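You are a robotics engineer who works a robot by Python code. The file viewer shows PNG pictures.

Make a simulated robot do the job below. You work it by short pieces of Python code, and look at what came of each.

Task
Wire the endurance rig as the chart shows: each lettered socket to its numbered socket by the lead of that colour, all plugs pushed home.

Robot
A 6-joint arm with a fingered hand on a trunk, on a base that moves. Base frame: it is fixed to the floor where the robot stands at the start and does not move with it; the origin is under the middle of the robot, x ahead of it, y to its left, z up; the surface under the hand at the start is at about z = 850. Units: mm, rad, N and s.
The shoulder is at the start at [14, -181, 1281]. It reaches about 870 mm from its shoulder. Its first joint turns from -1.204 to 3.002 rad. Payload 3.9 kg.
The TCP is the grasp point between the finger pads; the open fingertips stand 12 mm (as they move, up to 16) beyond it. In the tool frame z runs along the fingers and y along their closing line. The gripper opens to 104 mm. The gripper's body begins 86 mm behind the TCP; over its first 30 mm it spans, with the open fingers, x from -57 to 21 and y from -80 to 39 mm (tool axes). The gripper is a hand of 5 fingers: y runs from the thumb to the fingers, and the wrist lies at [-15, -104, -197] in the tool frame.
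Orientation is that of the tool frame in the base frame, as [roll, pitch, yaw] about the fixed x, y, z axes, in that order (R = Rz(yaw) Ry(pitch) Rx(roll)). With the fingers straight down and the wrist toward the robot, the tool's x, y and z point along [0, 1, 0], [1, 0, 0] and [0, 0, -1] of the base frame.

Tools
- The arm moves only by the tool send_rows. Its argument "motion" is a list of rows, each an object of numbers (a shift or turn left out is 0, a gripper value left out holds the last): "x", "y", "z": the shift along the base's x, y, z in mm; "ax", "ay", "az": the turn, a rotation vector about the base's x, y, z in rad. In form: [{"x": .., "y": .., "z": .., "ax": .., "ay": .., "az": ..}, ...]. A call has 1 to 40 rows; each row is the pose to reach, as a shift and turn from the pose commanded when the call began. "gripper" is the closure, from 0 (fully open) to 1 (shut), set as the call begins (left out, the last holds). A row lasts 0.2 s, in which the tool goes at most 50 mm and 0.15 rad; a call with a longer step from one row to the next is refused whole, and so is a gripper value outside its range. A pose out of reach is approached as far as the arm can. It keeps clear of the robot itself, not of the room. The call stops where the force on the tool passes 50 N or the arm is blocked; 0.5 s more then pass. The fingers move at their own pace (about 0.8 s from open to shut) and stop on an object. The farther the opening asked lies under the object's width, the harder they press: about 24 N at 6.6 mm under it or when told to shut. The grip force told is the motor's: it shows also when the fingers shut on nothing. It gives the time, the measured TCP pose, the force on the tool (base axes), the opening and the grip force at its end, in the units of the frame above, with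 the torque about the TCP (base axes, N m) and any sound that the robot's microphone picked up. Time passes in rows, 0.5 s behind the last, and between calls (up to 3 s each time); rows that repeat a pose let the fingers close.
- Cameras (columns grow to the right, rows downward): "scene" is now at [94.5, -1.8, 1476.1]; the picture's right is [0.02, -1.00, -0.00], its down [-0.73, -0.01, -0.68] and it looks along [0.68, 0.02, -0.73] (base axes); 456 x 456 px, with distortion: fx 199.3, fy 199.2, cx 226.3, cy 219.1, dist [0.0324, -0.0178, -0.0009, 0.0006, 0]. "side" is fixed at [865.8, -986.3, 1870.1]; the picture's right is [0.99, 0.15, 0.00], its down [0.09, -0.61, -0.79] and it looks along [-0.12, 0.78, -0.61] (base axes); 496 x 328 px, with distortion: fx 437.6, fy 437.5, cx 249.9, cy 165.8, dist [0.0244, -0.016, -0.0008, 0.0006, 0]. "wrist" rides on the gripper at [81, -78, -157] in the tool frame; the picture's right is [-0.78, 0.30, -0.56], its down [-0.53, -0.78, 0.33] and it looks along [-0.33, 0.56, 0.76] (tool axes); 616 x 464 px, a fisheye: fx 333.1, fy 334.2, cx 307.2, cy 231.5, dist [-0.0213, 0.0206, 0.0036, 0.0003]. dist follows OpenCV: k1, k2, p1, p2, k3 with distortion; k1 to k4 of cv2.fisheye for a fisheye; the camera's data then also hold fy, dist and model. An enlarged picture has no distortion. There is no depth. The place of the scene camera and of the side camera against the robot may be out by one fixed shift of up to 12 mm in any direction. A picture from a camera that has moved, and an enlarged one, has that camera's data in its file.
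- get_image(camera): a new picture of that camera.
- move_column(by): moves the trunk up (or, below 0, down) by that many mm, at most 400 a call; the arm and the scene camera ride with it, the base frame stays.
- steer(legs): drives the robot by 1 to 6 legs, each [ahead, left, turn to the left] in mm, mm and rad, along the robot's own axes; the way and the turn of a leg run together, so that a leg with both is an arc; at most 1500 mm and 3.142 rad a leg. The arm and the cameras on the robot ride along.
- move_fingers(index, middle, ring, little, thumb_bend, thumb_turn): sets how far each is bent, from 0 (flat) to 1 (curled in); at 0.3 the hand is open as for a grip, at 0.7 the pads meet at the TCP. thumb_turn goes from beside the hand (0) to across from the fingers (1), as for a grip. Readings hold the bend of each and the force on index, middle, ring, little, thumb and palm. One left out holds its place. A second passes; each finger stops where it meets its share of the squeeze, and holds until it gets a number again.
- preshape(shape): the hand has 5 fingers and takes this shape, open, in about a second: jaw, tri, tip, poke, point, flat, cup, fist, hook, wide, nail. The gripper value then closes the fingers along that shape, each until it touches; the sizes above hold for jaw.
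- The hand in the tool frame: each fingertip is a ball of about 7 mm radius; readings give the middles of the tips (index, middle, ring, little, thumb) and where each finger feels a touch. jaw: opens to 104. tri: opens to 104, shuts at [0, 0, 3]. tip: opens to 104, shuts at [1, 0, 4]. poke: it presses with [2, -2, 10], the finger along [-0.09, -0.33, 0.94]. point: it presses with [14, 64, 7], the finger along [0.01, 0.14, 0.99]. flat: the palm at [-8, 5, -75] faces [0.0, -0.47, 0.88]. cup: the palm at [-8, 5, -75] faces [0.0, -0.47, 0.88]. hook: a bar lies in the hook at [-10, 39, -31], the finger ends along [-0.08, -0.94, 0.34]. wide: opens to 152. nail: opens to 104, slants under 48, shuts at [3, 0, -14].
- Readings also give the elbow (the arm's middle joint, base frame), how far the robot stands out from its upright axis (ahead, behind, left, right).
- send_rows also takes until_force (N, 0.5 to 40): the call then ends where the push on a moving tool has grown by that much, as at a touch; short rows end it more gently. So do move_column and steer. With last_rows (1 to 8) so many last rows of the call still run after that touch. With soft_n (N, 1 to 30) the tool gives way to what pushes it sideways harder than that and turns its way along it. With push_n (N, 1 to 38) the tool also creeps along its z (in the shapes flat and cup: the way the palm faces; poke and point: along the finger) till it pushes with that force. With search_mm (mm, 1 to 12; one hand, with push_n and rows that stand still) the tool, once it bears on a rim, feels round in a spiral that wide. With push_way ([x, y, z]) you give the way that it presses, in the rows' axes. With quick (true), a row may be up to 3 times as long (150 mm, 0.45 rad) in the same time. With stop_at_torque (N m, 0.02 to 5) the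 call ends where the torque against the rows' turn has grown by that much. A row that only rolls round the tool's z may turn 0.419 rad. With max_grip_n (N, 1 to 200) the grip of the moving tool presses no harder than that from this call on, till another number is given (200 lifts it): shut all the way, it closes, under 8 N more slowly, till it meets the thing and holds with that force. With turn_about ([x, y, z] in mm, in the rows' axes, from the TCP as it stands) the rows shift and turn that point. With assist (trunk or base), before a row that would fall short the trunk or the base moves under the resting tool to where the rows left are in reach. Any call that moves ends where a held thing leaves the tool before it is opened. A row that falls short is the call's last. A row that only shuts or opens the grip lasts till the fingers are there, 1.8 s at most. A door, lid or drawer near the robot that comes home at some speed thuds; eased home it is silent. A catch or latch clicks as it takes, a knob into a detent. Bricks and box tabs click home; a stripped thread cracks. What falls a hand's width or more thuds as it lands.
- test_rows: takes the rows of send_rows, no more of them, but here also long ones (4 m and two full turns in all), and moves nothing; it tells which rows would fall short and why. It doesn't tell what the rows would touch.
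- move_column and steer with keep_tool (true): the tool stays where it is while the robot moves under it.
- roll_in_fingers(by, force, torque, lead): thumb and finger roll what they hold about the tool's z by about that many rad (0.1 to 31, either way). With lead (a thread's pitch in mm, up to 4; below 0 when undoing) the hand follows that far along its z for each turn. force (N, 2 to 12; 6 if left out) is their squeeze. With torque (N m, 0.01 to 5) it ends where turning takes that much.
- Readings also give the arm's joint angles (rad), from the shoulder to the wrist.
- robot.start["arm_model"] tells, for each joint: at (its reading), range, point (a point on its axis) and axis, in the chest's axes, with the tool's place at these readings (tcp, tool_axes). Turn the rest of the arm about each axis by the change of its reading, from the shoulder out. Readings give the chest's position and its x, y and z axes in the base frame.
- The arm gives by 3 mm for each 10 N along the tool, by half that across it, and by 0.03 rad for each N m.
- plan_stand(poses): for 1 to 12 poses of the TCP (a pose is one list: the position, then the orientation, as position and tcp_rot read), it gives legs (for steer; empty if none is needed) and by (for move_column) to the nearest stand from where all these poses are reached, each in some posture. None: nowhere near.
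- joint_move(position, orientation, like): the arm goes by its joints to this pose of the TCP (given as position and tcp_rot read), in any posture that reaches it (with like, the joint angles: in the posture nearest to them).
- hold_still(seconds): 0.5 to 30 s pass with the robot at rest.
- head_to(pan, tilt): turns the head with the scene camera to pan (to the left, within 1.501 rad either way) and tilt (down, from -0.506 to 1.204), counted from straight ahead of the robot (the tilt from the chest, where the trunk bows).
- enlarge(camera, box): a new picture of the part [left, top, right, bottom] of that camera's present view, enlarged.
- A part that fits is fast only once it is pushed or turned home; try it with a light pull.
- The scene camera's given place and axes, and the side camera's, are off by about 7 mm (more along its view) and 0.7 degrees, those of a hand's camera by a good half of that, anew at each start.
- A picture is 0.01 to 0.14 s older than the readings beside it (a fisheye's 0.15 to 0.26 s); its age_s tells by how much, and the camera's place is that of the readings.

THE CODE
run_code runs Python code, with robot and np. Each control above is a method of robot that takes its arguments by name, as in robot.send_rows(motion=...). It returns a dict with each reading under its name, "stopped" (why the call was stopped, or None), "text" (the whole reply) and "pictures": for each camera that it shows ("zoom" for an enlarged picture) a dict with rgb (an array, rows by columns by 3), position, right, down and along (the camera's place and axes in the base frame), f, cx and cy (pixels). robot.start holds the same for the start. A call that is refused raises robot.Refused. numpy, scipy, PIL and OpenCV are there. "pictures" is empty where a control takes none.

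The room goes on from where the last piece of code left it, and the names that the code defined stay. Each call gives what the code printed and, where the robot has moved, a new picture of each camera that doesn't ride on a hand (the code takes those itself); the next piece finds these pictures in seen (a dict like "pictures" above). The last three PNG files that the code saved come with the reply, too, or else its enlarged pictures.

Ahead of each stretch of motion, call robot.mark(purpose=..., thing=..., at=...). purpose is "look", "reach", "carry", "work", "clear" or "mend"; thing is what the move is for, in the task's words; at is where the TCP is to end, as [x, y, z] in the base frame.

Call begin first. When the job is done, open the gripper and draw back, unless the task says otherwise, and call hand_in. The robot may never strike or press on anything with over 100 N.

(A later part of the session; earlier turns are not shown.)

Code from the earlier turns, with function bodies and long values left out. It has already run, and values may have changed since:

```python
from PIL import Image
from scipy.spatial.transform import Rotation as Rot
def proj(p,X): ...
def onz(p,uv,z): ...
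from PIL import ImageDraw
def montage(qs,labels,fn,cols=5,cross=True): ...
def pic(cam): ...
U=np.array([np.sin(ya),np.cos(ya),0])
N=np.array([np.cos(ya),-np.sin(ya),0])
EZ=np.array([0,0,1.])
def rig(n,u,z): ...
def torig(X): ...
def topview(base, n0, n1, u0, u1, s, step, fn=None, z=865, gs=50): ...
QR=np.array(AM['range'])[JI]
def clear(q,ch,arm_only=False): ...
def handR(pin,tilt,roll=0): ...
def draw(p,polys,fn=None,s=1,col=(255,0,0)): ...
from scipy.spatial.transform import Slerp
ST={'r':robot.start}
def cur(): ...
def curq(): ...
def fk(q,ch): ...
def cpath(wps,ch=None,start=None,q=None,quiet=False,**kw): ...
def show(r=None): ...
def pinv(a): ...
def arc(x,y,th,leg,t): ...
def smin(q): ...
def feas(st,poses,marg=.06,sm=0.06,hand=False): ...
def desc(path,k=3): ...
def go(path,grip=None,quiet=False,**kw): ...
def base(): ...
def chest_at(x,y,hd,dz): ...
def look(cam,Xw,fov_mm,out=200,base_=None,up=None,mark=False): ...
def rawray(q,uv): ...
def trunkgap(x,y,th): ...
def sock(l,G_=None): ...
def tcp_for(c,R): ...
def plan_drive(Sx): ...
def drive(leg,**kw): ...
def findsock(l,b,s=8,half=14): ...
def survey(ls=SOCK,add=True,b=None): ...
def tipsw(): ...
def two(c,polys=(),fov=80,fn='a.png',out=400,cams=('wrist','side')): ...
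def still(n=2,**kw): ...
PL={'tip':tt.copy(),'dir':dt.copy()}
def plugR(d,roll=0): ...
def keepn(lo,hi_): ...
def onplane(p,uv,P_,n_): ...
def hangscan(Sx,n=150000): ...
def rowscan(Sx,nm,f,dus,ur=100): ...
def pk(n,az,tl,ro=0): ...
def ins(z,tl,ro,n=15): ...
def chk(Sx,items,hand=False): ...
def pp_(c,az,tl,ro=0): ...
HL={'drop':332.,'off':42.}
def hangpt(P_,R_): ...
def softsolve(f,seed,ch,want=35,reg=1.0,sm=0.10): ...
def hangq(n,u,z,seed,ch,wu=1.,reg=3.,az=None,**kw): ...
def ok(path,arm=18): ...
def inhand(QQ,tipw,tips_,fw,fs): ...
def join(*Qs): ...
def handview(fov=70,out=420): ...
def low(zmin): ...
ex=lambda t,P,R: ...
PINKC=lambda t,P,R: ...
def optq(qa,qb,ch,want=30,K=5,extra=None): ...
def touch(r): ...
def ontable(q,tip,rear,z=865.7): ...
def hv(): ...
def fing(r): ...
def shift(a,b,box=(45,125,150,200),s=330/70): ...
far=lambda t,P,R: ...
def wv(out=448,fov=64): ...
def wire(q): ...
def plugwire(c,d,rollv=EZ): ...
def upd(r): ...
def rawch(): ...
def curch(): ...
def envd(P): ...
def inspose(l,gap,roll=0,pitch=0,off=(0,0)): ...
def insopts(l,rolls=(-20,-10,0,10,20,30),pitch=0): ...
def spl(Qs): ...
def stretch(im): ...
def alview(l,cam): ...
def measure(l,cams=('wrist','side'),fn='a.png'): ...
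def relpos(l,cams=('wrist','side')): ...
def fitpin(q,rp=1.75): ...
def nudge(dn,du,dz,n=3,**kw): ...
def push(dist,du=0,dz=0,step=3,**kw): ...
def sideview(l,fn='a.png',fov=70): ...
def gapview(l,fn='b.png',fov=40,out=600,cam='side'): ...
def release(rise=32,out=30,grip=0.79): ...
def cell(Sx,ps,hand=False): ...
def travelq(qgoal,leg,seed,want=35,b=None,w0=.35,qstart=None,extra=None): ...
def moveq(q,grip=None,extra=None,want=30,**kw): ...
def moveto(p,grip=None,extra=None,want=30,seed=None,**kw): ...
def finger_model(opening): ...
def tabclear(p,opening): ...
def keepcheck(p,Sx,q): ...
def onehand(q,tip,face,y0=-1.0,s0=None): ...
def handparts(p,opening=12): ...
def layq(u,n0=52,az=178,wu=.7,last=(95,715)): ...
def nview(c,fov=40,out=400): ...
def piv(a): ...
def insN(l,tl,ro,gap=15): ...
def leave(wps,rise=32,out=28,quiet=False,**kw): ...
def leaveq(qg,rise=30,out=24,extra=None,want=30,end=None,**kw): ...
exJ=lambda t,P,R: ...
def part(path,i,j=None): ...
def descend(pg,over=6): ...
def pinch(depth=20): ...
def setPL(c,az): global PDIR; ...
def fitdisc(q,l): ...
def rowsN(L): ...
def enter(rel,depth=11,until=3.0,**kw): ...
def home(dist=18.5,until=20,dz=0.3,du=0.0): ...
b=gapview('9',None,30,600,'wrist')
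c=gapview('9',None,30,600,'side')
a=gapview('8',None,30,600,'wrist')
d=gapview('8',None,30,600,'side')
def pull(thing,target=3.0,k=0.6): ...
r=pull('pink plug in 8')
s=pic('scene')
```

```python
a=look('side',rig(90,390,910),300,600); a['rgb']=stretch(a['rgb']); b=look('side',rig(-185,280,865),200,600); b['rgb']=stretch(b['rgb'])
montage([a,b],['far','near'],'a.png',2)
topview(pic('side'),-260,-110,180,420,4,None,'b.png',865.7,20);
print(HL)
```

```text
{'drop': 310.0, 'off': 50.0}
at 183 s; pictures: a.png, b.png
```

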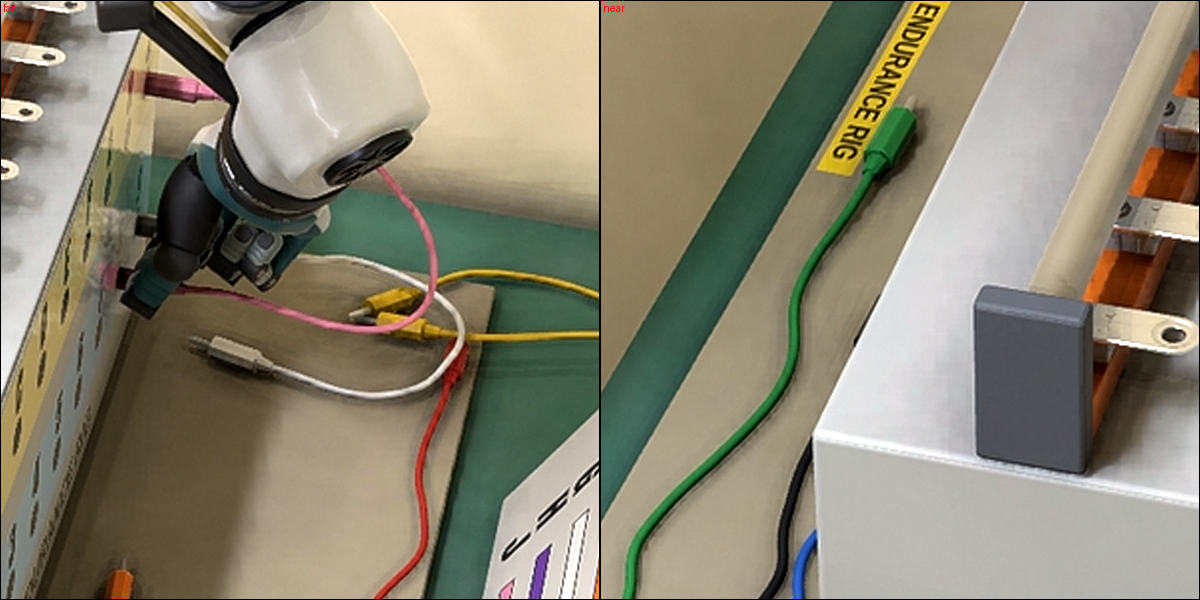

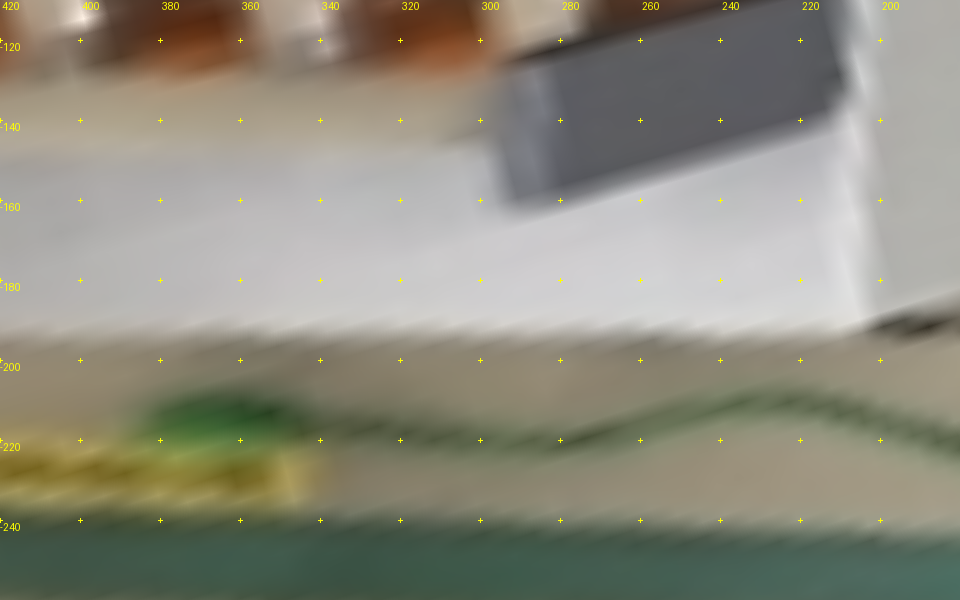

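```python
b=pic('wrist'); c=sock('8')+N*30; d=c-b['position']; d/=np.linalg.norm(d); up=np.cross(N,d); up*=np.sign(np.cross(d,up)@N)
q=look('wrist',c,140,840,b,up=up); q['rgb']=stretch(q['rgb'])
polys=list(plugwire(sock('7')+N*13,-N))+list(plugwire(sock('9')+N*13,-N))
im=Image.fromarray(np.array(draw(q,polys))); dr=ImageDraw.Draw(im)
pp,R_=cur(); FP,FR=finger_model(9); 
for P_,r_ in zip(pp+FP@R_.T,FR):
    uv=proj(q,P_); rr=r_*q['f']/((P_-q['position'])@q['along']); dr.ellipse([uv[0]-rr,uv[1]-rr,uv[0]+rr,uv[1]+rr],outline=(0,255,0))
im.save('a.png'); Image.fromarray(q['rgb']).save('b.png'); print(torig(b['position']))
```

```text
[   1.57  326.71 1087.42]
at 183 s; pictures: a.png, b.png
```

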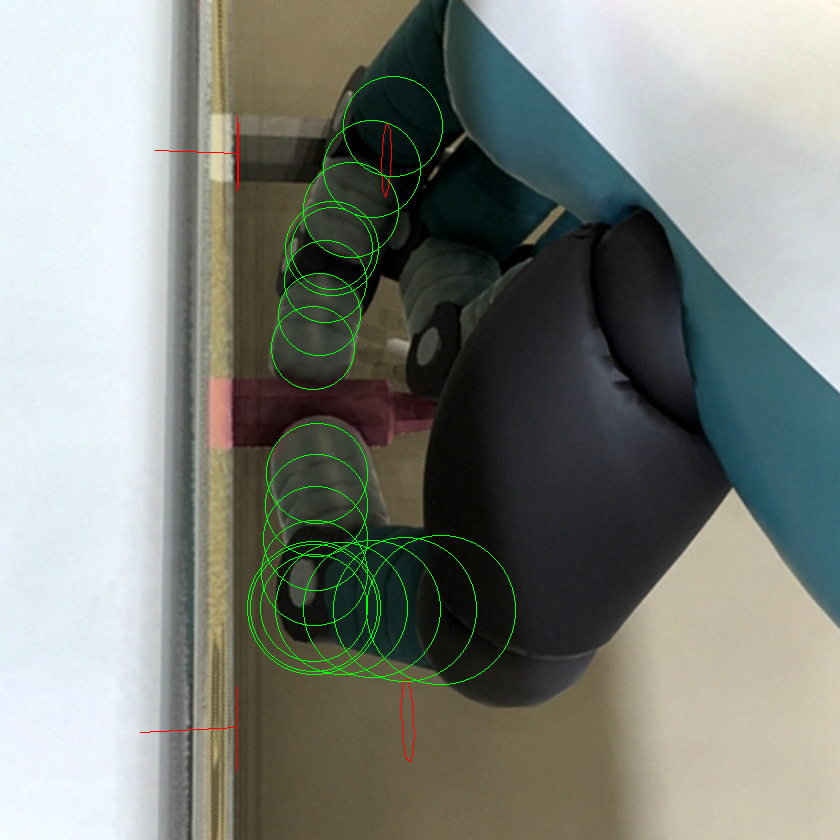

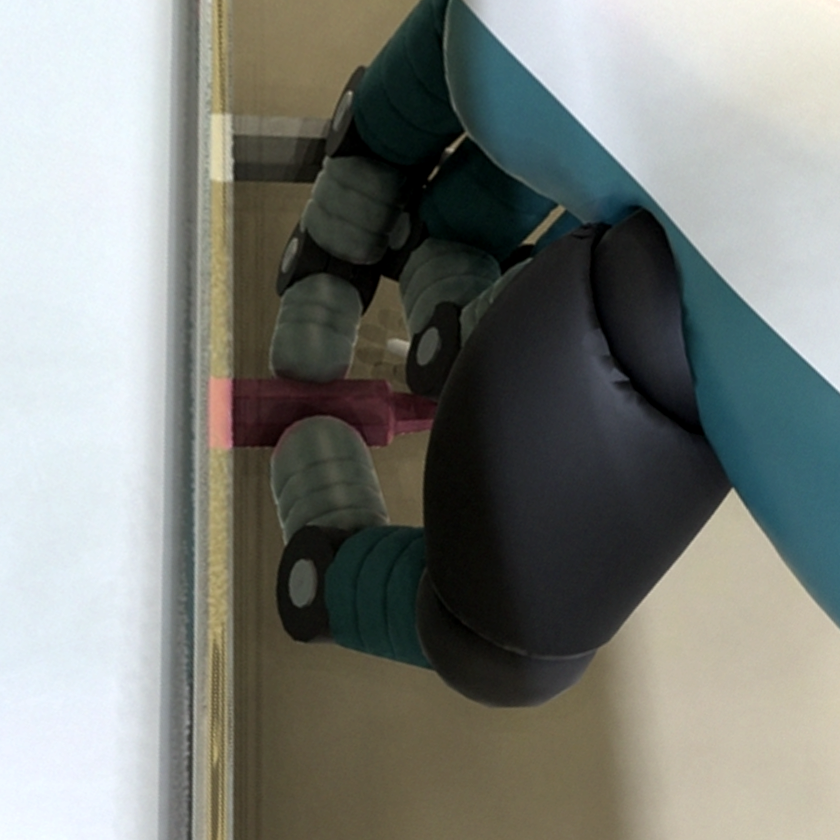

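```python
qs=look('side',rig(70,393,865.7),100,600); Image.fromarray(stretch(qs['rgb'])).save('a.png')
cW=rig(70,393,865.7); azW=170; cK=rig(-186,265,865.7)
def insT(l,tl,ro,gap=15,s=31):
    R=handR(-N,tl,ro); return (tcp_for(sock(l)+N*(gap+s),R),R)
items=[('Wpick',[pp_(cW+2.5*EZ,azW,27,0)]),('G10',[insT('G',27,10,g_) for g_ in (15,-22)]),('G20',[insT('G',27,20,g_) for g_ in (15,-22)]),('Kpick',[pp_(cK+2.5*EZ,90,30,0)]),('7r0',[insT('7',30,0,g_) for g_ in (15,-22)]),('7r10',[insT('7',30,10,g_) for g_ in (15,-22)])]
print(' '*18,'  '.join('%-8s'%n for n,_ in items))
for nb in (-504,-550,-600,-640):
  for hd in (75,85):
    for ub in (60,116,170):
      print((nb,ub,hd),'  '.join(cell((nb,ub,hd,68),ps) for _,ps in items))
```

```text
Wpick     G10       G20       Kpick     7r0       7r10    
(-504, 60, 75) -41/0.19   26/0.19    0/0.24  -97/0.29  -17/0.24  -29/0.25
(-504, 116, 75) -39/0.23       .     69/0.09  -77/0.26   26/0.20   10/0.22
(-504, 170, 75) -15/0.24       .         .    -36/0.22   45/0.11   45/0.11
(-504, 60, 85) -18/0.21       .         .    -59/0.31   45/0.13   45/0.14
(-504, 116, 85)  19/0.22       .         .    -42/0.28       .         .  
(-504, 170, 85)  67/0.18       .         .    -22/0.24       .         .  
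(-550, 60, 75)      .     15/0.21    3/0.21  -60/0.33  -15/0.17  -22/0.16
(-550, 116, 75) -28/0.10   65/0.09   37/0.16   -9/0.30    8/0.19    1/0.19
(-550, 170, 75) -18/0.17       .         .     13/0.26   42/0.17   33/0.17
(-550, 60, 85) -14/0.07       .         .      0/0.34   38/0.17   29/0.17
(-550, 116, 85)   2/0.15       .         .     15/0.31       .     45/0.10
(-550, 170, 85)  29/0.17       .         .     29/0.27       .         .  
(-600, 60, 75)      .     32/0.13   27/0.08    5/0.36       .         .  
(-600, 116, 75)      .     48/0.16   42/0.15   44/0.32       .         .  
(-600, 170, 75)      .     65/0.04   62/0.11   68/0.27    7/0.09    6/0.10
(-600, 60, 85)      .     65/0.08   59/0.12   59/0.36       .         .  
(-600, 116, 85)      .         .         .     68/0.32   27/0.08   26/0.09
(-600, 170, 85)      .         .         .     68/0.28       .     45/0.11
(-640, 60, 75)      .         .         .     56/0.37       .         .  
(-640, 116, 75)      .         .         .     68/0.32       .         .  
(-640, 170, 75)      .     60/0.09   58/0.07   68/0.26       .         .  
(-640, 60, 85)      .         .         .     68/0.35       .         .  
(-640, 116, 85)      .     65/0.05   69/0.06   68/0.30       .         .  
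(-640, 170, 85)      .         .         .         .         .         .
at 183 s; pictures: a.png
```

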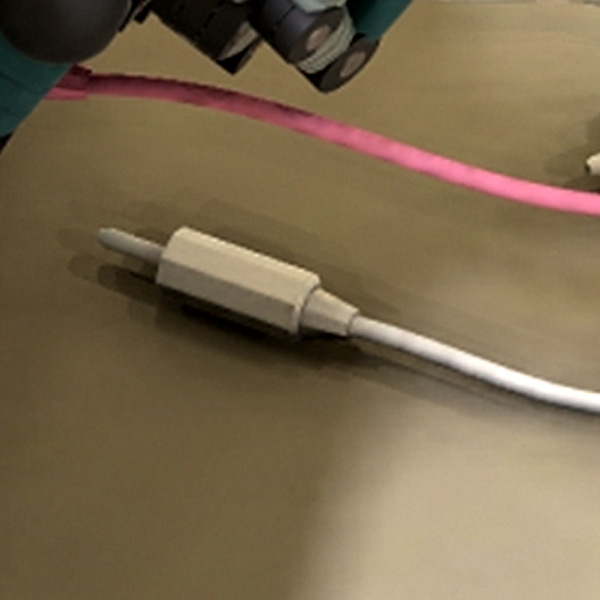

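```python
cW,azW=ontable(qs,(98,237),(355,325))
ch=curch()
for tl in (22,24,27):
  for ro in (-8,-4,0):
    p=pp_(cW+2.5*EZ-4*pinv(azW),azW,tl,ro); c,q=feas(ch,[p,(p[0]+EZ*18,p[1]),(p[0]+EZ*18-U*50,p[1])],sm=0.0)
    print(tl,ro,c.round(0),smin(q).round(2),np.minimum(q-QR[:,0],QR[:,1]-q).min(1).round(2))
a=look('side',rig(90,390,910),300,600)
for uv in [(200,292),(250,301),(290,316),(330,325),(380,329),(420,312),(433,270),(425,230),(400,188)]:
    print(uv,[torig(onplane(a,uv,rig(0,u,0),U)).round(0).tolist() for u in (365,380,395,410)])
```

```text
len 47.5 centre [ 60.3 394.1 865.7] az 164.6
22 -8 [ 41.  56. -99.] [0.13 0.11 0.1 ] [0.54 0.34 0.06]
22 -4 [ 35.  46. -99.] [0.14 0.11 0.09] [0.68 0.59 0.06]
22 0 [ 32.  40. -99.] [0.17 0.13 0.08] [0.71 0.62 0.06]
24 -8 [ 46.  61. -99.] [0.16 0.13 0.11] [0.5  0.33 0.06]
24 -4 [ 42.  54. -99.] [0.17 0.13 0.1 ] [0.7  0.54 0.06]
24 0 [ 38.  49. -99.] [0.19 0.15 0.09] [0.74 0.66 0.06]
27 -8 [ 37.  64. -99.] [0.19 0.16 0.13] [0.46 0.32 0.06]
27 -4 [ 37.  62. -99.] [0.2  0.16 0.12] [0.63 0.5  0.06]
27 0 [ 34.  59. -99.] [0.22 0.17 0.11] [0.78 0.67 0.06]
(200, 292) [[43.0, 365.0, 923.0], [41.0, 380.0, 912.0], [39.0, 395.0, 901.0], [37.0, 410.0, 890.0]]
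(250, 301) [[68.0, 365.0, 923.0], [66.0, 380.0, 912.0], [64.0, 395.0, 901.0], [63.0, 410.0, 890.0]]
(290, 316) [[88.0, 365.0, 918.0], [87.0, 380.0, 907.0], [85.0, 395.0, 896.0], [84.0, 410.0, 884.0]]
(330, 325) [[108.0, 365.0, 916.0], [107.0, 380.0, 905.0], [106.0, 395.0, 894.0], [105.0, 410.0, 883.0]]
(380, 329) [[133.0, 365.0, 919.0], [132.0, 380.0, 907.0], [131.0, 395.0, 896.0], [130.0, 410.0, 885.0]]
(420, 312) [[151.0, 365.0, 933.0], [151.0, 380.0, 922.0], [150.0, 395.0, 911.0], [149.0, 410.0, 900.0]]
(433, 270) [[155.0, 365.0, 959.0], [154.0, 380.0, 948.0], [154.0, 395.0, 937.0], [153.0, 410.0, 927.0]]
(425, 230) [[148.0, 365.0, 981.0], [148.0, 380.0, 971.0], [147.0, 395.0, 960.0], [146.0, 410.0, 950.0]]
(400, 188) [[134.0, 365.0, 1003.0], [133.0, 380.0, 993.0], [132.0, 395.0, 983.0], [131.0, 410.0, 973.0]]
at 183 s; pictures: 636_zoom.png
```

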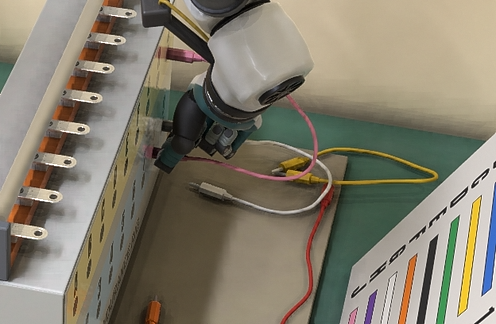

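```python
def W(n,u,z,az,tl,ro=0): return (rig(n,u,z),handR(pinv(az),tl,ro))
pg=pp_(cW+2.5*EZ-4*pinv(azW),azW,27,-4); print(torig(pg[0]))
pp,R_=cur()
wps=[W(50,352,930,186,27,10),W(58,322,908,193,27,6),W(61,320,878,193,27,0),W(61,348,873,182,27,-2),(pg[0]+EZ*17,pg[1])]
pth=leave(wps,rise=27,out=22,v=26,acc=6,v1=5); desc(pth,1); print(smin(pth[2]).round(2))
```

```text
[ 60.25 395.09 854.36]
rows 21 arm 37 rig@0 | hand 12 rig@20 | marg 0.00 j3@5 | smin 0.01@5 | dq 0.18 | err 0.218 | q [-0.46  1.24  1.34  2.35 -0.51 -0.69]
   0 [ 10. 372. 906.] pin az 177 el -2
   1 [ 10. 372. 906.] pin az 177 el -2
   2 [ 10. 372. 906.] pin az 177 el -2
   3 [ 10. 373. 908.] pin az 177 el -2
   4 [ 10. 373. 910.] pin az 177 el -2
   5 [ 11. 373. 913.] pin az 177 el -2
   6 [ 13. 374. 917.] pin az 177 el -2
   7 [ 15. 375. 921.] pin az 177 el -2
   8 [ 20. 375. 926.] pin az 177 el -2
   9 [ 31. 376. 933.] pin az 177 el -2
   10 [ 33. 376. 933.] pin az 177 el -2
   11 [ 39. 372. 933.] pin az 179 el -2
   12 [ 42. 368. 932.] pin az -180 el -1
   13 [ 46. 360. 931.] pin az -177 el -0
   14 [ 53. 341. 926.] pin az -171 el 0
   15 [ 58. 323. 910.] pin az -167 el 0
   16 [ 60. 320. 886.] pin az -167 el 0
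   17 [ 61. 331. 874.] pin az -171 el -0
   18 [ 61. 349. 873.] pin az -178 el 0
   19 [ 61. 366. 872.] pin az 175 el 0
   20 [ 61. 380. 872.] pin az 170 el 0
   21 [ 60. 390. 871.] pin az 166 el 0
   22 [ 60. 395. 871.] pin az 165 el -0
[0.05 0.05 0.05 0.05 0.04 0.03 0.02 0.01 0.01 0.01 0.01 0.02 0.04 0.07 0.1  0.13 0.16 0.17 0.18 0.18 0.18 0.17 0.16]
at 183 s; pictures: none, as the robot has not moved
```

```python
def pre(path,n=2): return tuple(np.concatenate([np.repeat(x[:1],n,0),x]) for x in path)
wps=[(pp+N*12+EZ*2,R_),W(42,373,917,178,28,13),W(58,366,929,182,30,14),W(62,343,925,189,30,12),W(62,321,903,193,28,6),W(61,321,878,193,27,0),W(61,348,873,182,27,-2),(pg[0]+EZ*17,pg[1])]
pth=pre(cpath(wps,v=26,acc=6,v0=5,v1=5)); desc(pth,1); print(smin(pth[2]).round(2))
```

```text
rows 16 arm 37 rig@0 | hand 12 rig@15 | marg 0.46 j3@13 | smin 0.05@0 | dq 0.16 | err 0.000 | q [-0.46  1.24  1.34  2.35 -0.51 -0.69]
   0 [ 10. 372. 906.] pin az 177 el -2
   1 [ 10. 372. 906.] pin az 177 el -2
   2 [ 10. 372. 906.] pin az 177 el -2
   3 [ 17. 372. 907.] pin az 177 el -2
   4 [ 27. 373. 910.] pin az 177 el -2
   5 [ 34. 373. 913.] pin az 177 el -1
   6 [ 42. 373. 917.] pin az 178 el 1
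   7 [ 55. 369. 927.] pin az 180 el 3
   8 [ 61. 354. 927.] pin az -175 el 3
   9 [ 62. 336. 922.] pin az -170 el 3
   10 [ 62. 323. 909.] pin az -167 el 1
   11 [ 61. 321. 885.] pin az -167 el 0
   12 [ 61. 332. 874.] pin az -171 el -0
   13 [ 61. 349. 873.] pin az -178 el 0
   14 [ 61. 366. 872.] pin az 175 el 0
   15 [ 61. 380. 872.] pin az 170 el 0
   16 [ 60. 390. 871.] pin az 166 el 0
   17 [ 60. 395. 871.] pin az 165 el -0
[0.05 0.05 0.05 0.06 0.08 0.1  0.13 0.14 0.14 0.14 0.14 0.16 0.17 0.18 0.18 0.18 0.17 0.16]
at 183 s; pictures: none, as the robot has not moved
```

```python
ok(pth)
robot.mark(purpose='clear',thing='pink plug in socket 8',at=pth[0][11].tolist())
r=go(part(pth,0,12),grip=0.845); fing(r)
a=look('side',rig(80,370,905),260,600); a['rgb']=stretch(a['rgb']); b=look('wrist',rig(70,375,880),200,600); b['rgb']=stretch(b['rgb'])
montage([a,b],['side','wrist'],'a.png',2)
```

```text
t=185.9 rig [ 62.3 319.5 886.6] F(n,u,z) [-0.1  0.8  0.2] w 17.4 g 0.0 q [-0.34  1.24  1.12  2.28 -1.11 -1.02] stop: None
  tips [2.8, 15.8, -14.7] [1.4, -16.3, -14.8] f 0.0 0.0 []
at 186 s; pictures: scene, side, a.png
```

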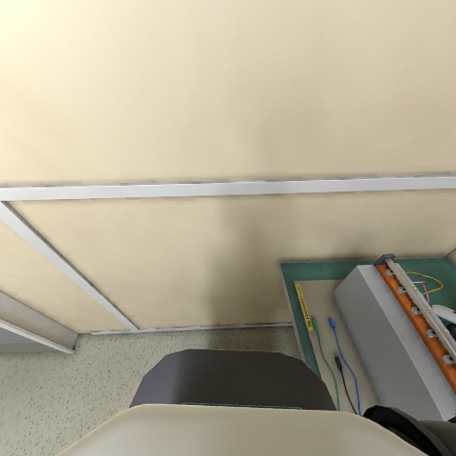

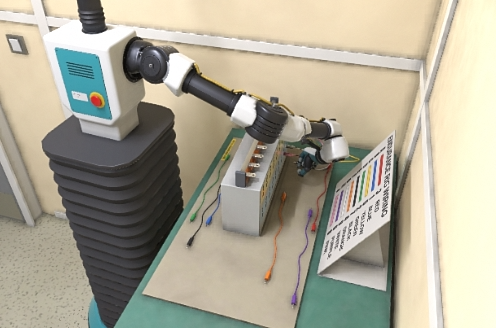

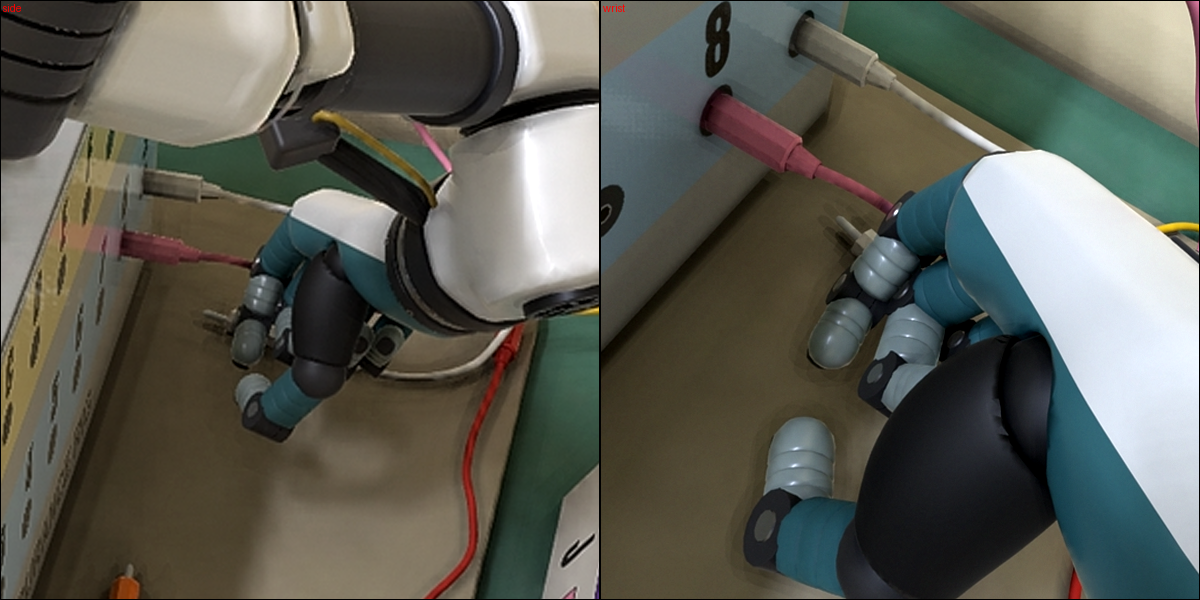

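```python
robot.mark(purpose='reach',thing='free plug of the white lead',at=pg[0].tolist())
pth=ok(cpath([W(61,330,874,189,27,0),W(61,358,872,178,27,-2),(pg[0]+EZ*16,pg[1])],v=14,acc=4,v0=5,v1=4))
r=go(pth,grip=0.79,until_force=5); fing(r)
QQ=two(cW,plugwire(cW,pinv(azW)),fov=110,out=550)
```

```text
rows 9 arm 52 bar@2 | hand 12 rig@8 | marg 0.48 j3@5 | smin 0.16@0 | dq 0.11 | err 0.000 | q [-0.46  1.23  1.34  2.33 -0.51 -0.68]
t=190.5 rig [ 61.3 396.7 870.4] F(n,u,z) [ 0.3  0.5 -0.4] w 21.8 g 0.0 q [-0.44  1.22  1.33  2.31 -0.52 -0.66] stop: None
  tips [1.5, 18.2, -14.4] [1.9, -19.0, -15.3] f 0.0 0.0 []
at 191 s; pictures: scene, side, a.png
```

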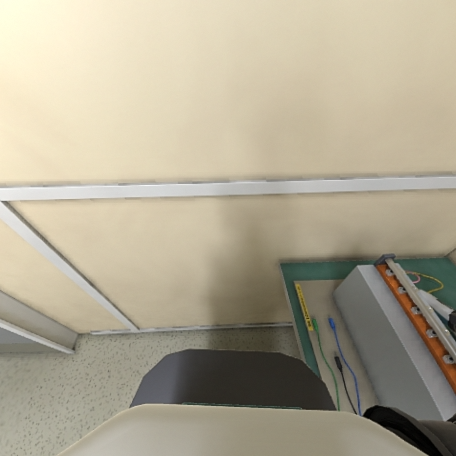

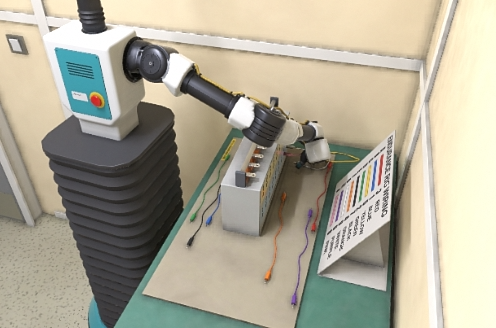

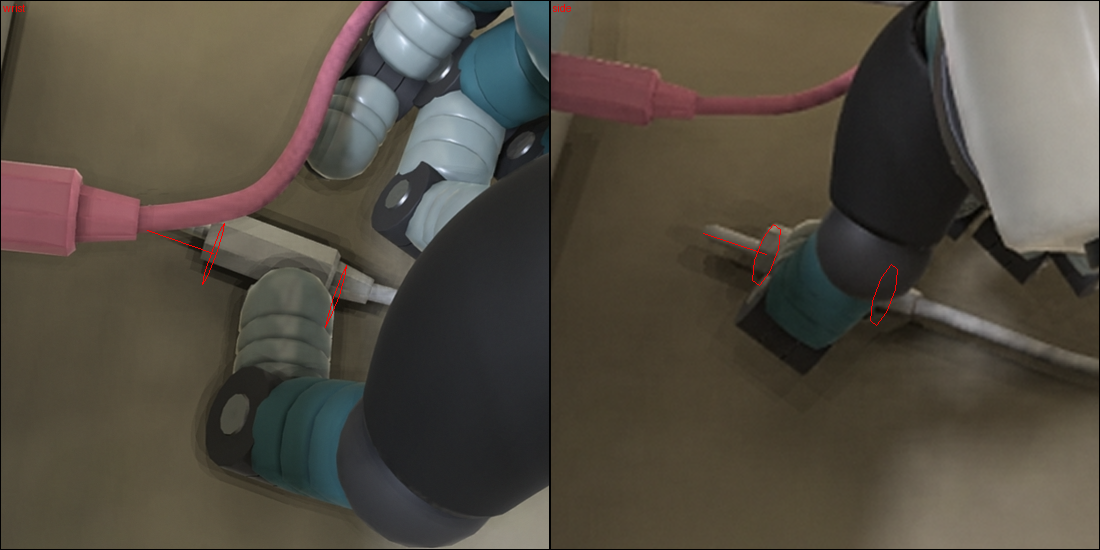

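```python
def ontable2(q,face,rear,z=865.7):
    a,b=onz(q,face,z),onz(q,rear,z); d=(a-b)/np.linalg.norm(a-b); az=np.degrees(np.arctan2(d@U,d@N))
    print('len %.1f'%np.linalg.norm(a-b),'centre',torig(a-13*d).round(1),'az %.1f'%az); return a-13*d,az
cW2,azW2=ontable2(QQ[0],(212,238),(370,291))
pg=pp_(cW2+2.5*EZ-4*pinv(azW2),azW2,27,-2); pp,R_=cur(); print(torig(pg[0]),torig(pp),np.degrees(Rot.from_matrix(pg[1]@R_.T).as_rotvec()).round(1))
Image.fromarray(np.array(draw(dict(QQ[0],rgb=QQ[0]['clean']),list(plugwire(cW2,pinv(azW2)))))).resize((900,900)).save('a.png')
```

```text
len 33.6 centre [ 59.7 397.7 865.7] az 165.4
[ 59.61 398.25 854.33] [ 61.3  396.66 870.4 ] [-1.6  0.4  0.8]
at 191 s; pictures: a.png
```

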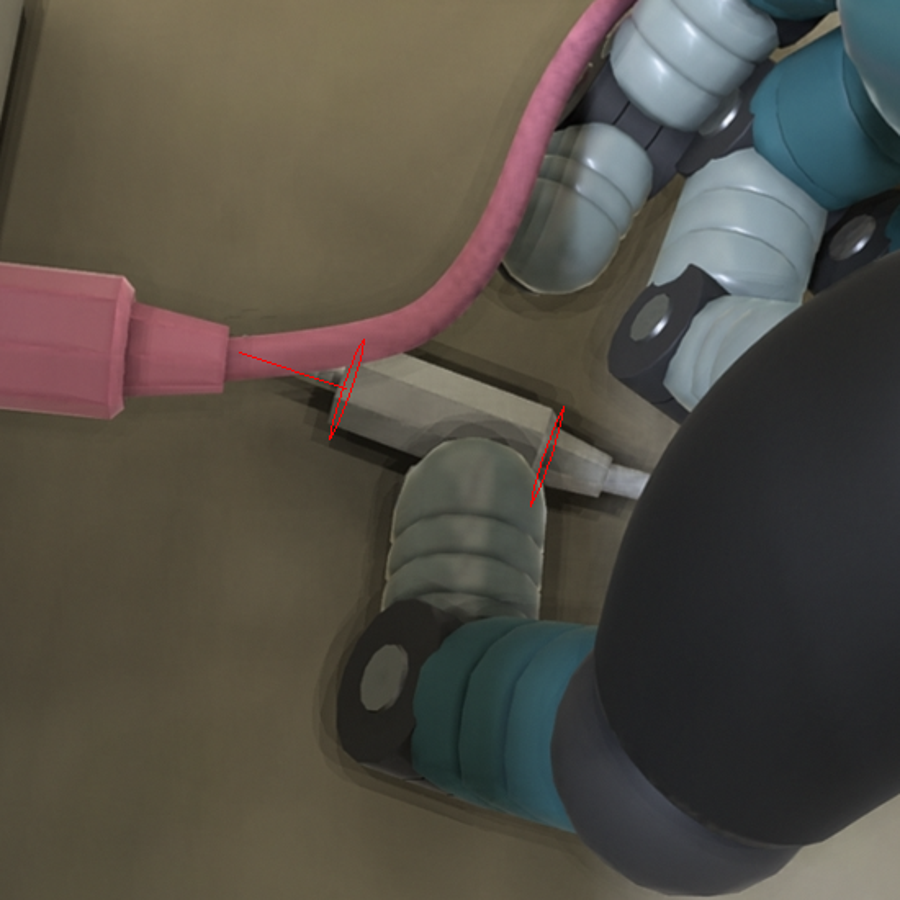

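```python
def pinch(pg=None,depth=22,k=4):
    pp,R_=cur(); d=np.zeros(3); rv=np.zeros(3)
    if pg is not None: d=pg[0]-pp; depth=-d[2]+8; d[2]=0; rv=Rot.from_matrix(pg[1]@R_.T).as_rotvec()
    n=int(np.ceil(depth/k)); rows=[]
    for i in range(1,n+1):
        z=depth*i/n; f=min(1,z/max(depth-16,k)); v=d*f-EZ*z; w=rv*f
        rows.append(dict(x=float(v[0]),y=float(v[1]),z=float(v[2]),ax=float(w[0]),ay=float(w[1]),az=float(w[2])))
    r=upd(robot.send_rows(motion=rows,until_force=2.5)); show(r)
    if not r['stopped']: print('NO TOUCH'); return r
    tz=tipsw()[[0,4],2]; print('tip heights',tz)
    if tz.min()>870.5: print('TOUCH TOO HIGH'); return r
    r=still(4,gripper=1.0,max_grip_n=6,push_n=3,push_way=[0,0,-1]); fing(r); return r
r=pinch((pg[0]+U*0.7,pg[1]))
QQ=two(cW2,[],fov=70,out=450)
```

```text
t=192.4 rig [ 58.2 400.  854.6] F(n,u,z) [ 0.2 -0.2 -0.2] w 21.7 g 0.1 q [-0.36  1.14  1.3   2.12 -0.58 -0.57] stop: stopped in row 7: the force on the tool changed by as much as was asked; the commanded pose now lies on the row's line, as far along as the tool got
tip heights [868.76 868.37]
t=194.8 rig [ 58.3 399.3 853.7] F(n,u,z) [-1.6 -0.1  3.5] w 5.7 g 5.8 q [-0.35  1.13  1.29  2.12 -0.59 -0.58] stop: None
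  tips [4.2, 7.7, -14.0] [3.2, -13.0, -15.5] f 6.4 7.6 ['touch: [[2.6, 3.8, -11.6], -, -, -, [1.7, -8.5, -13.0]]']
at 195 s; pictures: scene, side, a.png
```

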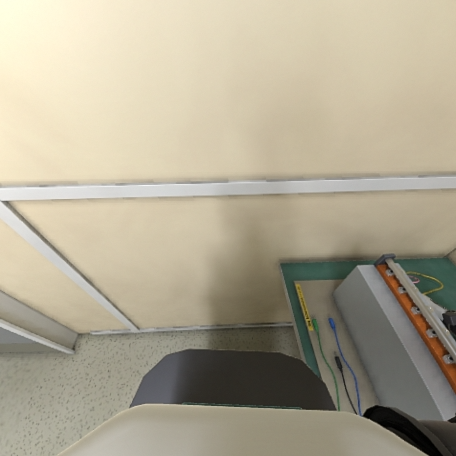

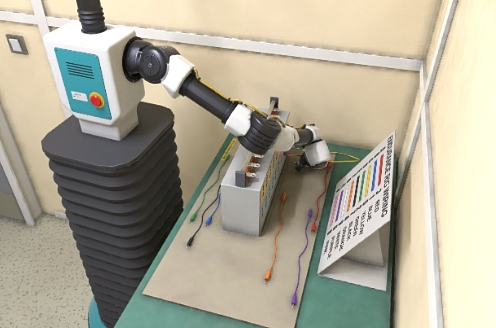

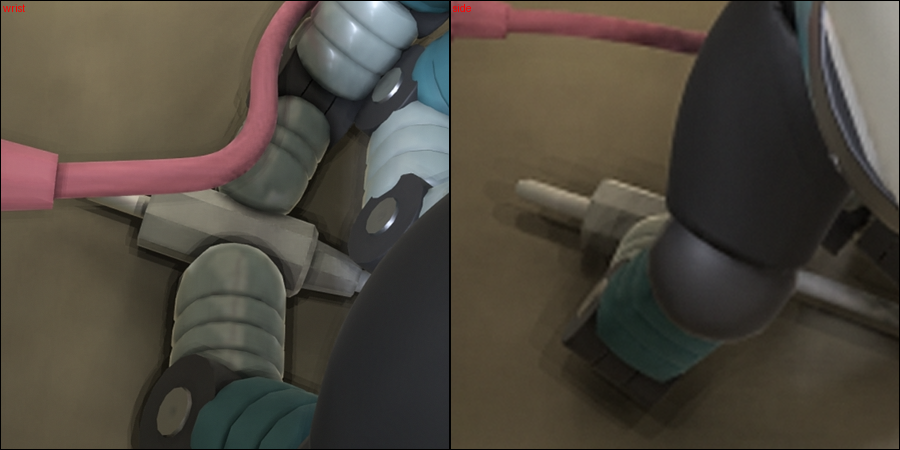

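```python
c_,a_=ontable2(QQ[0],(144,212),(362,285)); setPL(c_,a_)
items=[('G%d'%ro,[inspose('G',g_,ro,0) for g_ in (15,-22)]) for ro in (5,10,15)]+[('Kpick',[pp_(cK+2.5*EZ-5*U,90,30,0)]),('Khov',[pp_(cK+60*EZ-5*U,90,30,0)])]+[('mid%d'%z,[W(66,315,z,188,27,12)]) for z in (930,960,985)]
print(' '*18,'  '.join('%-8s'%n for n,_ in items))
for Sx in [(-504,116,85)]+[(nb,ub,hd) for nb in (-575,-590,-605) for hd in (73,77) for ub in (116,145)]:
      print(Sx,'  '.join(cell(Sx+(68,),ps) for _,ps in items))
```

```text
len 35.5 centre [ 59.6 395.3 865.7] az 166.0
PL [27.5 -3.4  0.5] [ 0.89 -0.01  0.46] pinch from face 15.0 c [  1.7  -3.  -12.8]
                   G5        G10       G15       Kpick     Khov      mid930    mid960    mid985  
(-504, 116, 85)      .         .         .    -38/0.27  -56/0.29   99/0.05       .         .  
(-575, 116, 73)  43/0.16   35/0.18   29/0.19   12/0.31   11/0.32   24/0.04   30/0.11   35/0.14
(-575, 145, 73)  61/0.09   60/0.11   47/0.14   26/0.29   23/0.28   17/0.10   29/0.14   35/0.15
(-575, 116, 77)  61/0.04   63/0.07   61/0.11   25/0.31   22/0.29   23/0.09   33/0.13   41/0.14
(-575, 145, 77)      .         .         .     36/0.28   34/0.25   28/0.12   40/0.14   56/0.14
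(-590, 116, 73)  42/0.17   38/0.18   35/0.18   30/0.32   28/0.30       .         .     49/0.07
(-590, 145, 73)  61/0.12   52/0.14   44/0.16   42/0.29   40/0.26       .     35/0.08   46/0.11
(-590, 116, 77)  61/0.09   63/0.11   53/0.13   41/0.31   39/0.28       .     40/0.07   49/0.10
(-590, 145, 77)      .         .     66/0.04   53/0.29   52/0.23   28/0.05   44/0.11   52/0.12
(-605, 116, 73)  44/0.16   42/0.16   40/0.15   46/0.32   44/0.29       .         .         .  
(-605, 145, 73)  57/0.14   53/0.16   48/0.16   58/0.30   58/0.24       .         .         .  
(-605, 116, 77)  61/0.12   58/0.13   53/0.15   58/0.32   57/0.25       .         .         .  
(-605, 145, 77)  61/0.04   63/0.07   66/0.09   68/0.29   71/0.21       .         .     57/0.07
at 195 s; pictures: none, as the robot has not moved
```

```python
Sx=(-580,120,77); leg=plan_drive(Sx); b=base(); chs=[chest_at(*arc(*b,leg,t),68) for t in (0,.33,.66,1)]
res_=[]
for n in (52,62):
 for z in (905,920,935):
  for az in (180,192):
   for tl in (24,32):
    for ro in (5,18):
      p=W(n,320,z,az,tl,ro); o=[feas(c,[p],sm=0.0) for c in chs]
      res_.append((min(smin(q)[0] if c[0]>-99 else -1 for c,q in o),min(c[0] for c,q in o),(n,z,az,tl,ro),handparts(p)[0][1]))
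for r_ in sorted(res_,key=lambda r:-min(r[0]*300,r[1]))[:8]: print(r_)
```

```text
leg [-7.779, 75.321, -0.136] gaps [16, 29, 41, 54, 66, 79, 92] ((-33, 'rig', 5, np.float64(0.9)), 16, 201)
(np.float64(0.07952570834505746), np.float64(18.368789539143506), (62, 920, 192, 24, 5), np.float64(51.4))
(np.float64(0.057016086821713295), np.float64(18.39711790096628), (62, 935, 192, 24, 18), np.float64(50.9))
(np.float64(0.05400391998253025), np.float64(16.061726184202), (52, 920, 192, 24, 5), np.float64(41.4))
(np.float64(0.05058805051909697), np.float64(19.84878230690863), (52, 935, 180, 32, 18), np.float64(47.3))
(np.float64(0.07592867024658743), np.float64(13.027649051958008), (52, 920, 180, 32, 18), np.float64(47.3))
(np.float64(0.04265377274636105), np.float64(25.42007180836184), (62, 935, 180, 32, 18), np.float64(57.3))
(np.float64(0.08767835587791477), np.float64(12.031984372039332), (62, 920, 192, 24, 18), np.float64(50.9))
(np.float64(0.03839472070819889), np.float64(13.95626073479287), (62, 905, 192, 24, 5), np.float64(51.4))
at 195 s; pictures: none, as the robot has not moved
```

```python
b=base()
for dh in (-9,-11,-13):
    leg=[0,0,np.radians(dh)]; ch2=chest_at(*arc(*b,leg,1),68)
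    print(dh,np.round(trunkgap(*arc(*b,leg,1))),[cell(ch2,[inspose('G',g_,ro,0) for g_ in (15,-22)]) for ro in (10,15,20,25)],[cell(c,[W(62,320,920,192,27,8)]) for c in (curch(),ch2)])
```

```text
-9 [ 16. 204.] ['     .  ', '     .  ', ' 67/0.04', ' 58/0.12'] [' 91/0.11', '  8/0.21']
-11 [ 16. 204.] [' 64/0.00', ' 66/0.08', ' 48/0.14', ' 24/0.18'] [' 91/0.11', ' -5/0.22']
-13 [ 16. 204.] [' 61/0.12', ' 38/0.16', ' 18/0.19', '  2/0.22'] [' 91/0.11', '-15/0.23']
at 195 s; pictures: none, as the robot has not moved
```

```python
b=base()
for Sx in [(-590,140,74),(-585,125,76)]:
    leg=plan_drive(Sx); ch2=chest_at(*arc(*b,leg,1),68)
    qG=feas(ch2,[inspose('G',15,10,0)])[1][0]
    q=travelq(qG,leg,curq(),want=35,w0=1.0)
    for c in (curch(),ch2):
        P_,R_=fk(q,c); d=R_[0]@PL['dir']; print('   ',torig(P_[0]).round(0),'az %.0f el %.0f'%(np.degrees(np.arctan2(d@U,d@N)),np.degrees(np.arcsin(d[2]))),clear(q,c))
    print([cell(ch2,[inspose('G',g_,ro,0) for g_ in (15,-22)]) for ro in (5,10,15)],cell(ch2,[pp_(cK+2.5*EZ-5*U,90,30,0)]))
```

```text
leg [8.087, 88.678, -0.188] gaps [16, 31, 45, 60, 74, 88, 102] ((-33, 'rig', 5, np.float64(0.8)), 16, 181)
travel q [-0.1   1.21  1.2   1.93 -0.97 -0.54] from [102. 423. 938.] to [ 63. 329. 938.] ((50, 'bar', 2, np.float64(1.0)), 16, 181) [0.17]
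    [ 99. 426. 936.] az 178 el -4 (53, 'bar', 2)
    [ 63. 329. 938.] az 167 el -4 (50, 'bar', 2)
[' 61/0.11', ' 57/0.13', ' 47/0.15']  43/0.30
leg [-4.339, 81.036, -0.153] gaps [16, 30, 43, 57, 70, 83, 97] ((-33, 'rig', 5, np.float64(0.8)), 16, 196)
travel q [-0.14  1.23  1.21  1.96 -0.93 -0.53] from [105. 418. 937.] to [ 63. 331. 937.] ((52, 'bar', 5, np.float64(1.0)), 16, 196) [0.16]
    [101. 421. 936.] az 177 el -4 (60, 'bar', 2)
    [ 63. 331. 937.] az 168 el -4 (52, 'bar', 5)
[' 61/0.08', ' 63/0.10', ' 53/0.13']  37/0.31
at 195 s; pictures: none, as the robot has not moved
```

```python
Sx=(-596,158,74); leg=plan_drive(Sx); ch2=chest_at(*arc(*b,leg,1),68)
qG=feas(ch2,[inspose('G',15,12,0)])[1][0]
qT=travelq(qG,leg,curq(),want=35,w0=1.0,extra=lambda P,R:np.c_[np.maximum(P[:,1]-322,0),np.maximum(P[:,2]-935,0)*.3])
for c in (curch(),ch2):
    P_,R_=fk(qT,c); d=R_[0]@PL['dir']; print('   ',torig(P_[0]).round(0),'az %.0f el %.0f'%(np.degrees(np.arctan2(d@U,d@N)),np.degrees(np.arcsin(d[2]))),clear(qT,c))
print([cell(ch2,[inspose('G',g_,ro,0) for g_ in (15,-22)]) for ro in (5,10,15,20)],cell(ch2,[pp_(cK+2.5*EZ-5*U,90,30,0)]))
pp,R_=cur(); P_,RT=fk(qT,curch()); sl=Slerp([0,1],Rot.from_matrix([R_,RT[0]]))
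pth=cpath([(pp+EZ*8,R_),(pp+EZ*17-U*22+N*4,sl(.15).as_matrix()),(pp+EZ*26-U*60+N*18,sl(.6).as_matrix()),(P_[0],RT[0])],v=22,acc=5,v0=5,v1=5); desc(pth,1); print(smin(pth[2]).round(2))
```

```text
leg [24.698, 97.905, -0.188] gaps [16, 32, 48, 63, 79, 94, 108] ((-33, 'rig', 5, np.float64(0.8)), 16, 163)
travel q [-0.26  1.27  1.13  1.91 -1.06 -0.55] from [127. 323. 904.] to [ 63. 244. 904.] ((45, 'bar', 5, np.float64(1.0)), 16, 163) [0.14]
    [124. 326. 903.] az -180 el -6 (50, 'chart', 5)
    [ 63. 244. 904.] az 169 el -6 (45, 'bar', 5)
[' 61/0.07', ' 63/0.10', ' 59/0.12', ' 49/0.15']  57/0.28
rows 10 arm 29 bar@0 | hand 13 rig@0 | marg 0.55 j3@4 | smin 0.13@5 | dq 0.13 | err 0.000 | q [-0.26  1.27  1.13  1.91 -1.06 -0.55]
   0 [ 58. 399. 854.] pin az 165 el 0
   1 [ 58. 399. 861.] pin az 165 el 0
   2 [ 60. 391. 867.] pin az 166 el -0
   3 [ 63. 376. 871.] pin az 167 el -1
   4 [ 68. 357. 875.] pin az 170 el -3
   5 [ 77. 339. 880.] pin az 174 el -4
   6 [ 93. 331. 888.] pin az 176 el -5
   7 [107. 328. 895.] pin az 178 el -5
   8 [118. 327. 900.] pin az 179 el -6
   9 [124. 326. 903.] pin az 179 el -6
[0.22 0.21 0.19 0.16 0.14 0.13 0.13 0.14 0.14 0.14]
at 195 s; pictures: none, as the robot has not moved
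```

```python
robot.mark(purpose='carry',thing='white plug to socket G',at=inspose('G',15,12,0)[0].tolist())
r=go(ok(pth)); fing(r)
a=look('side',rig(100,370,905),280,600); a['rgb']=stretch(a['rgb']); b_=wv(600,90); b_['rgb']=wire(b_)
montage([a,b_],['side','wrist'],'a.png',2)
```

```text
t=197.6 rig [124.7 325.3 901.3] F(n,u,z) [ 0.4 -0.2 -0.2] w 5.3 g 5.7 q [-0.28  1.28  1.14  1.93 -1.04 -0.55] stop: None
  tips [3.9, 8.3, -12.9] [2.7, -12.8, -15.0] f 5.2 5.1 ['touch: [[2.8, 4.6, -11.0], -, -, -, [2.3, -7.7, -11.6]]']
at 198 s; pictures: scene, side, a.png
```

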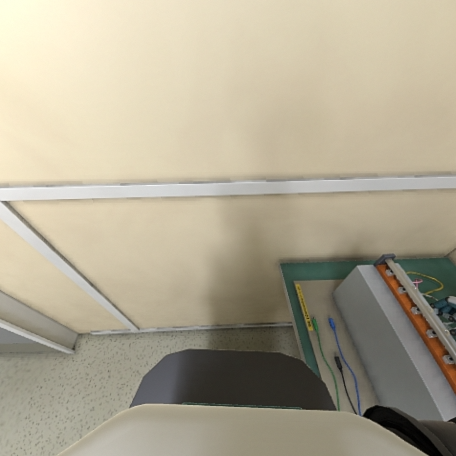

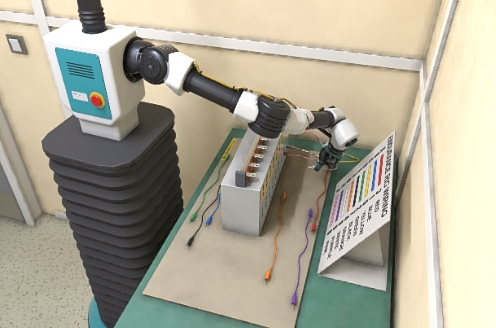

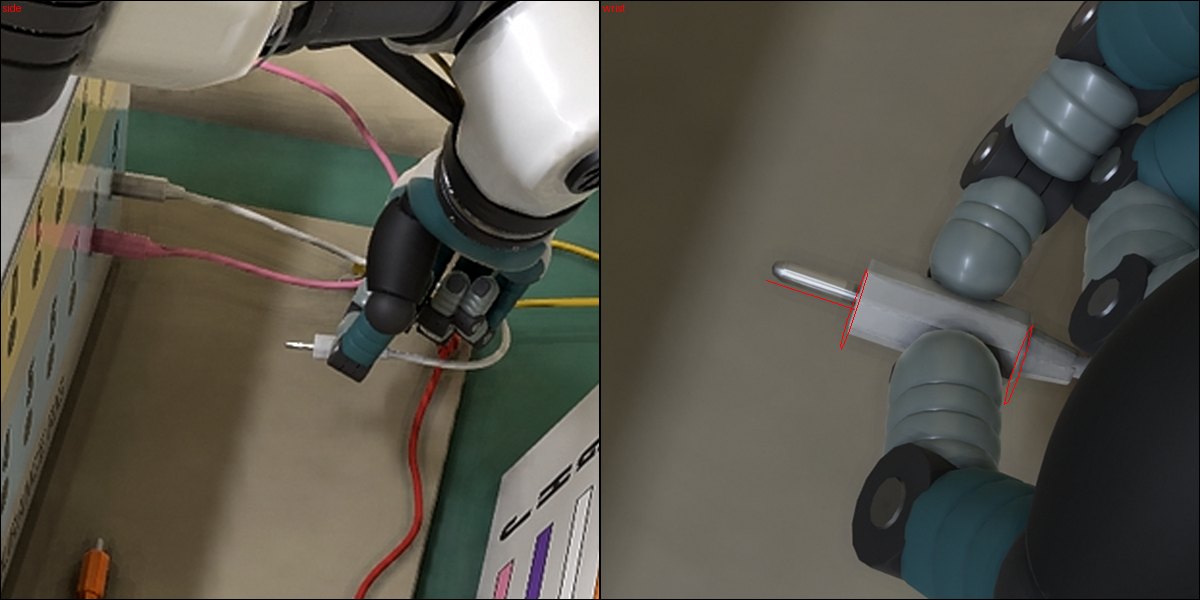

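```python
leg=plan_drive(Sx); r=drive(leg); fing(r)
pp,R_=cur(); QQ=two(pp+R_@(PL['tip']-10*PL['dir']),[],fov=60,out=480)
a=look('side',rig(100,330,905),300,600); Image.fromarray(stretch(a['rgb'])).save('b.png')
```

```text
leg [24.698, 97.905, -0.188] gaps [16, 32, 48, 63, 79, 94, 108] ((43, 'bar', 5, np.float64(1.0)), 16, 163)
t=199.4 rig [ 60.1 246.7 901.6] F(n,u,z) [-0.   0.1 -1.1] w 5.3 g 6.3 q [-0.27  1.28  1.14  1.92 -1.05 -0.55] stop: None
stand [-597.  161.] 73.8 gap [110. 160.]
  tips [3.9, 8.3, -12.9] [2.7, -12.8, -15.0] f 5.1 5.1 ['touch: [[3.2, 4.0, -10.4], -, -, -, [2.5, -6.3, -12.0]]']
at 200 s; pictures: scene, side, a.png, b.png
```

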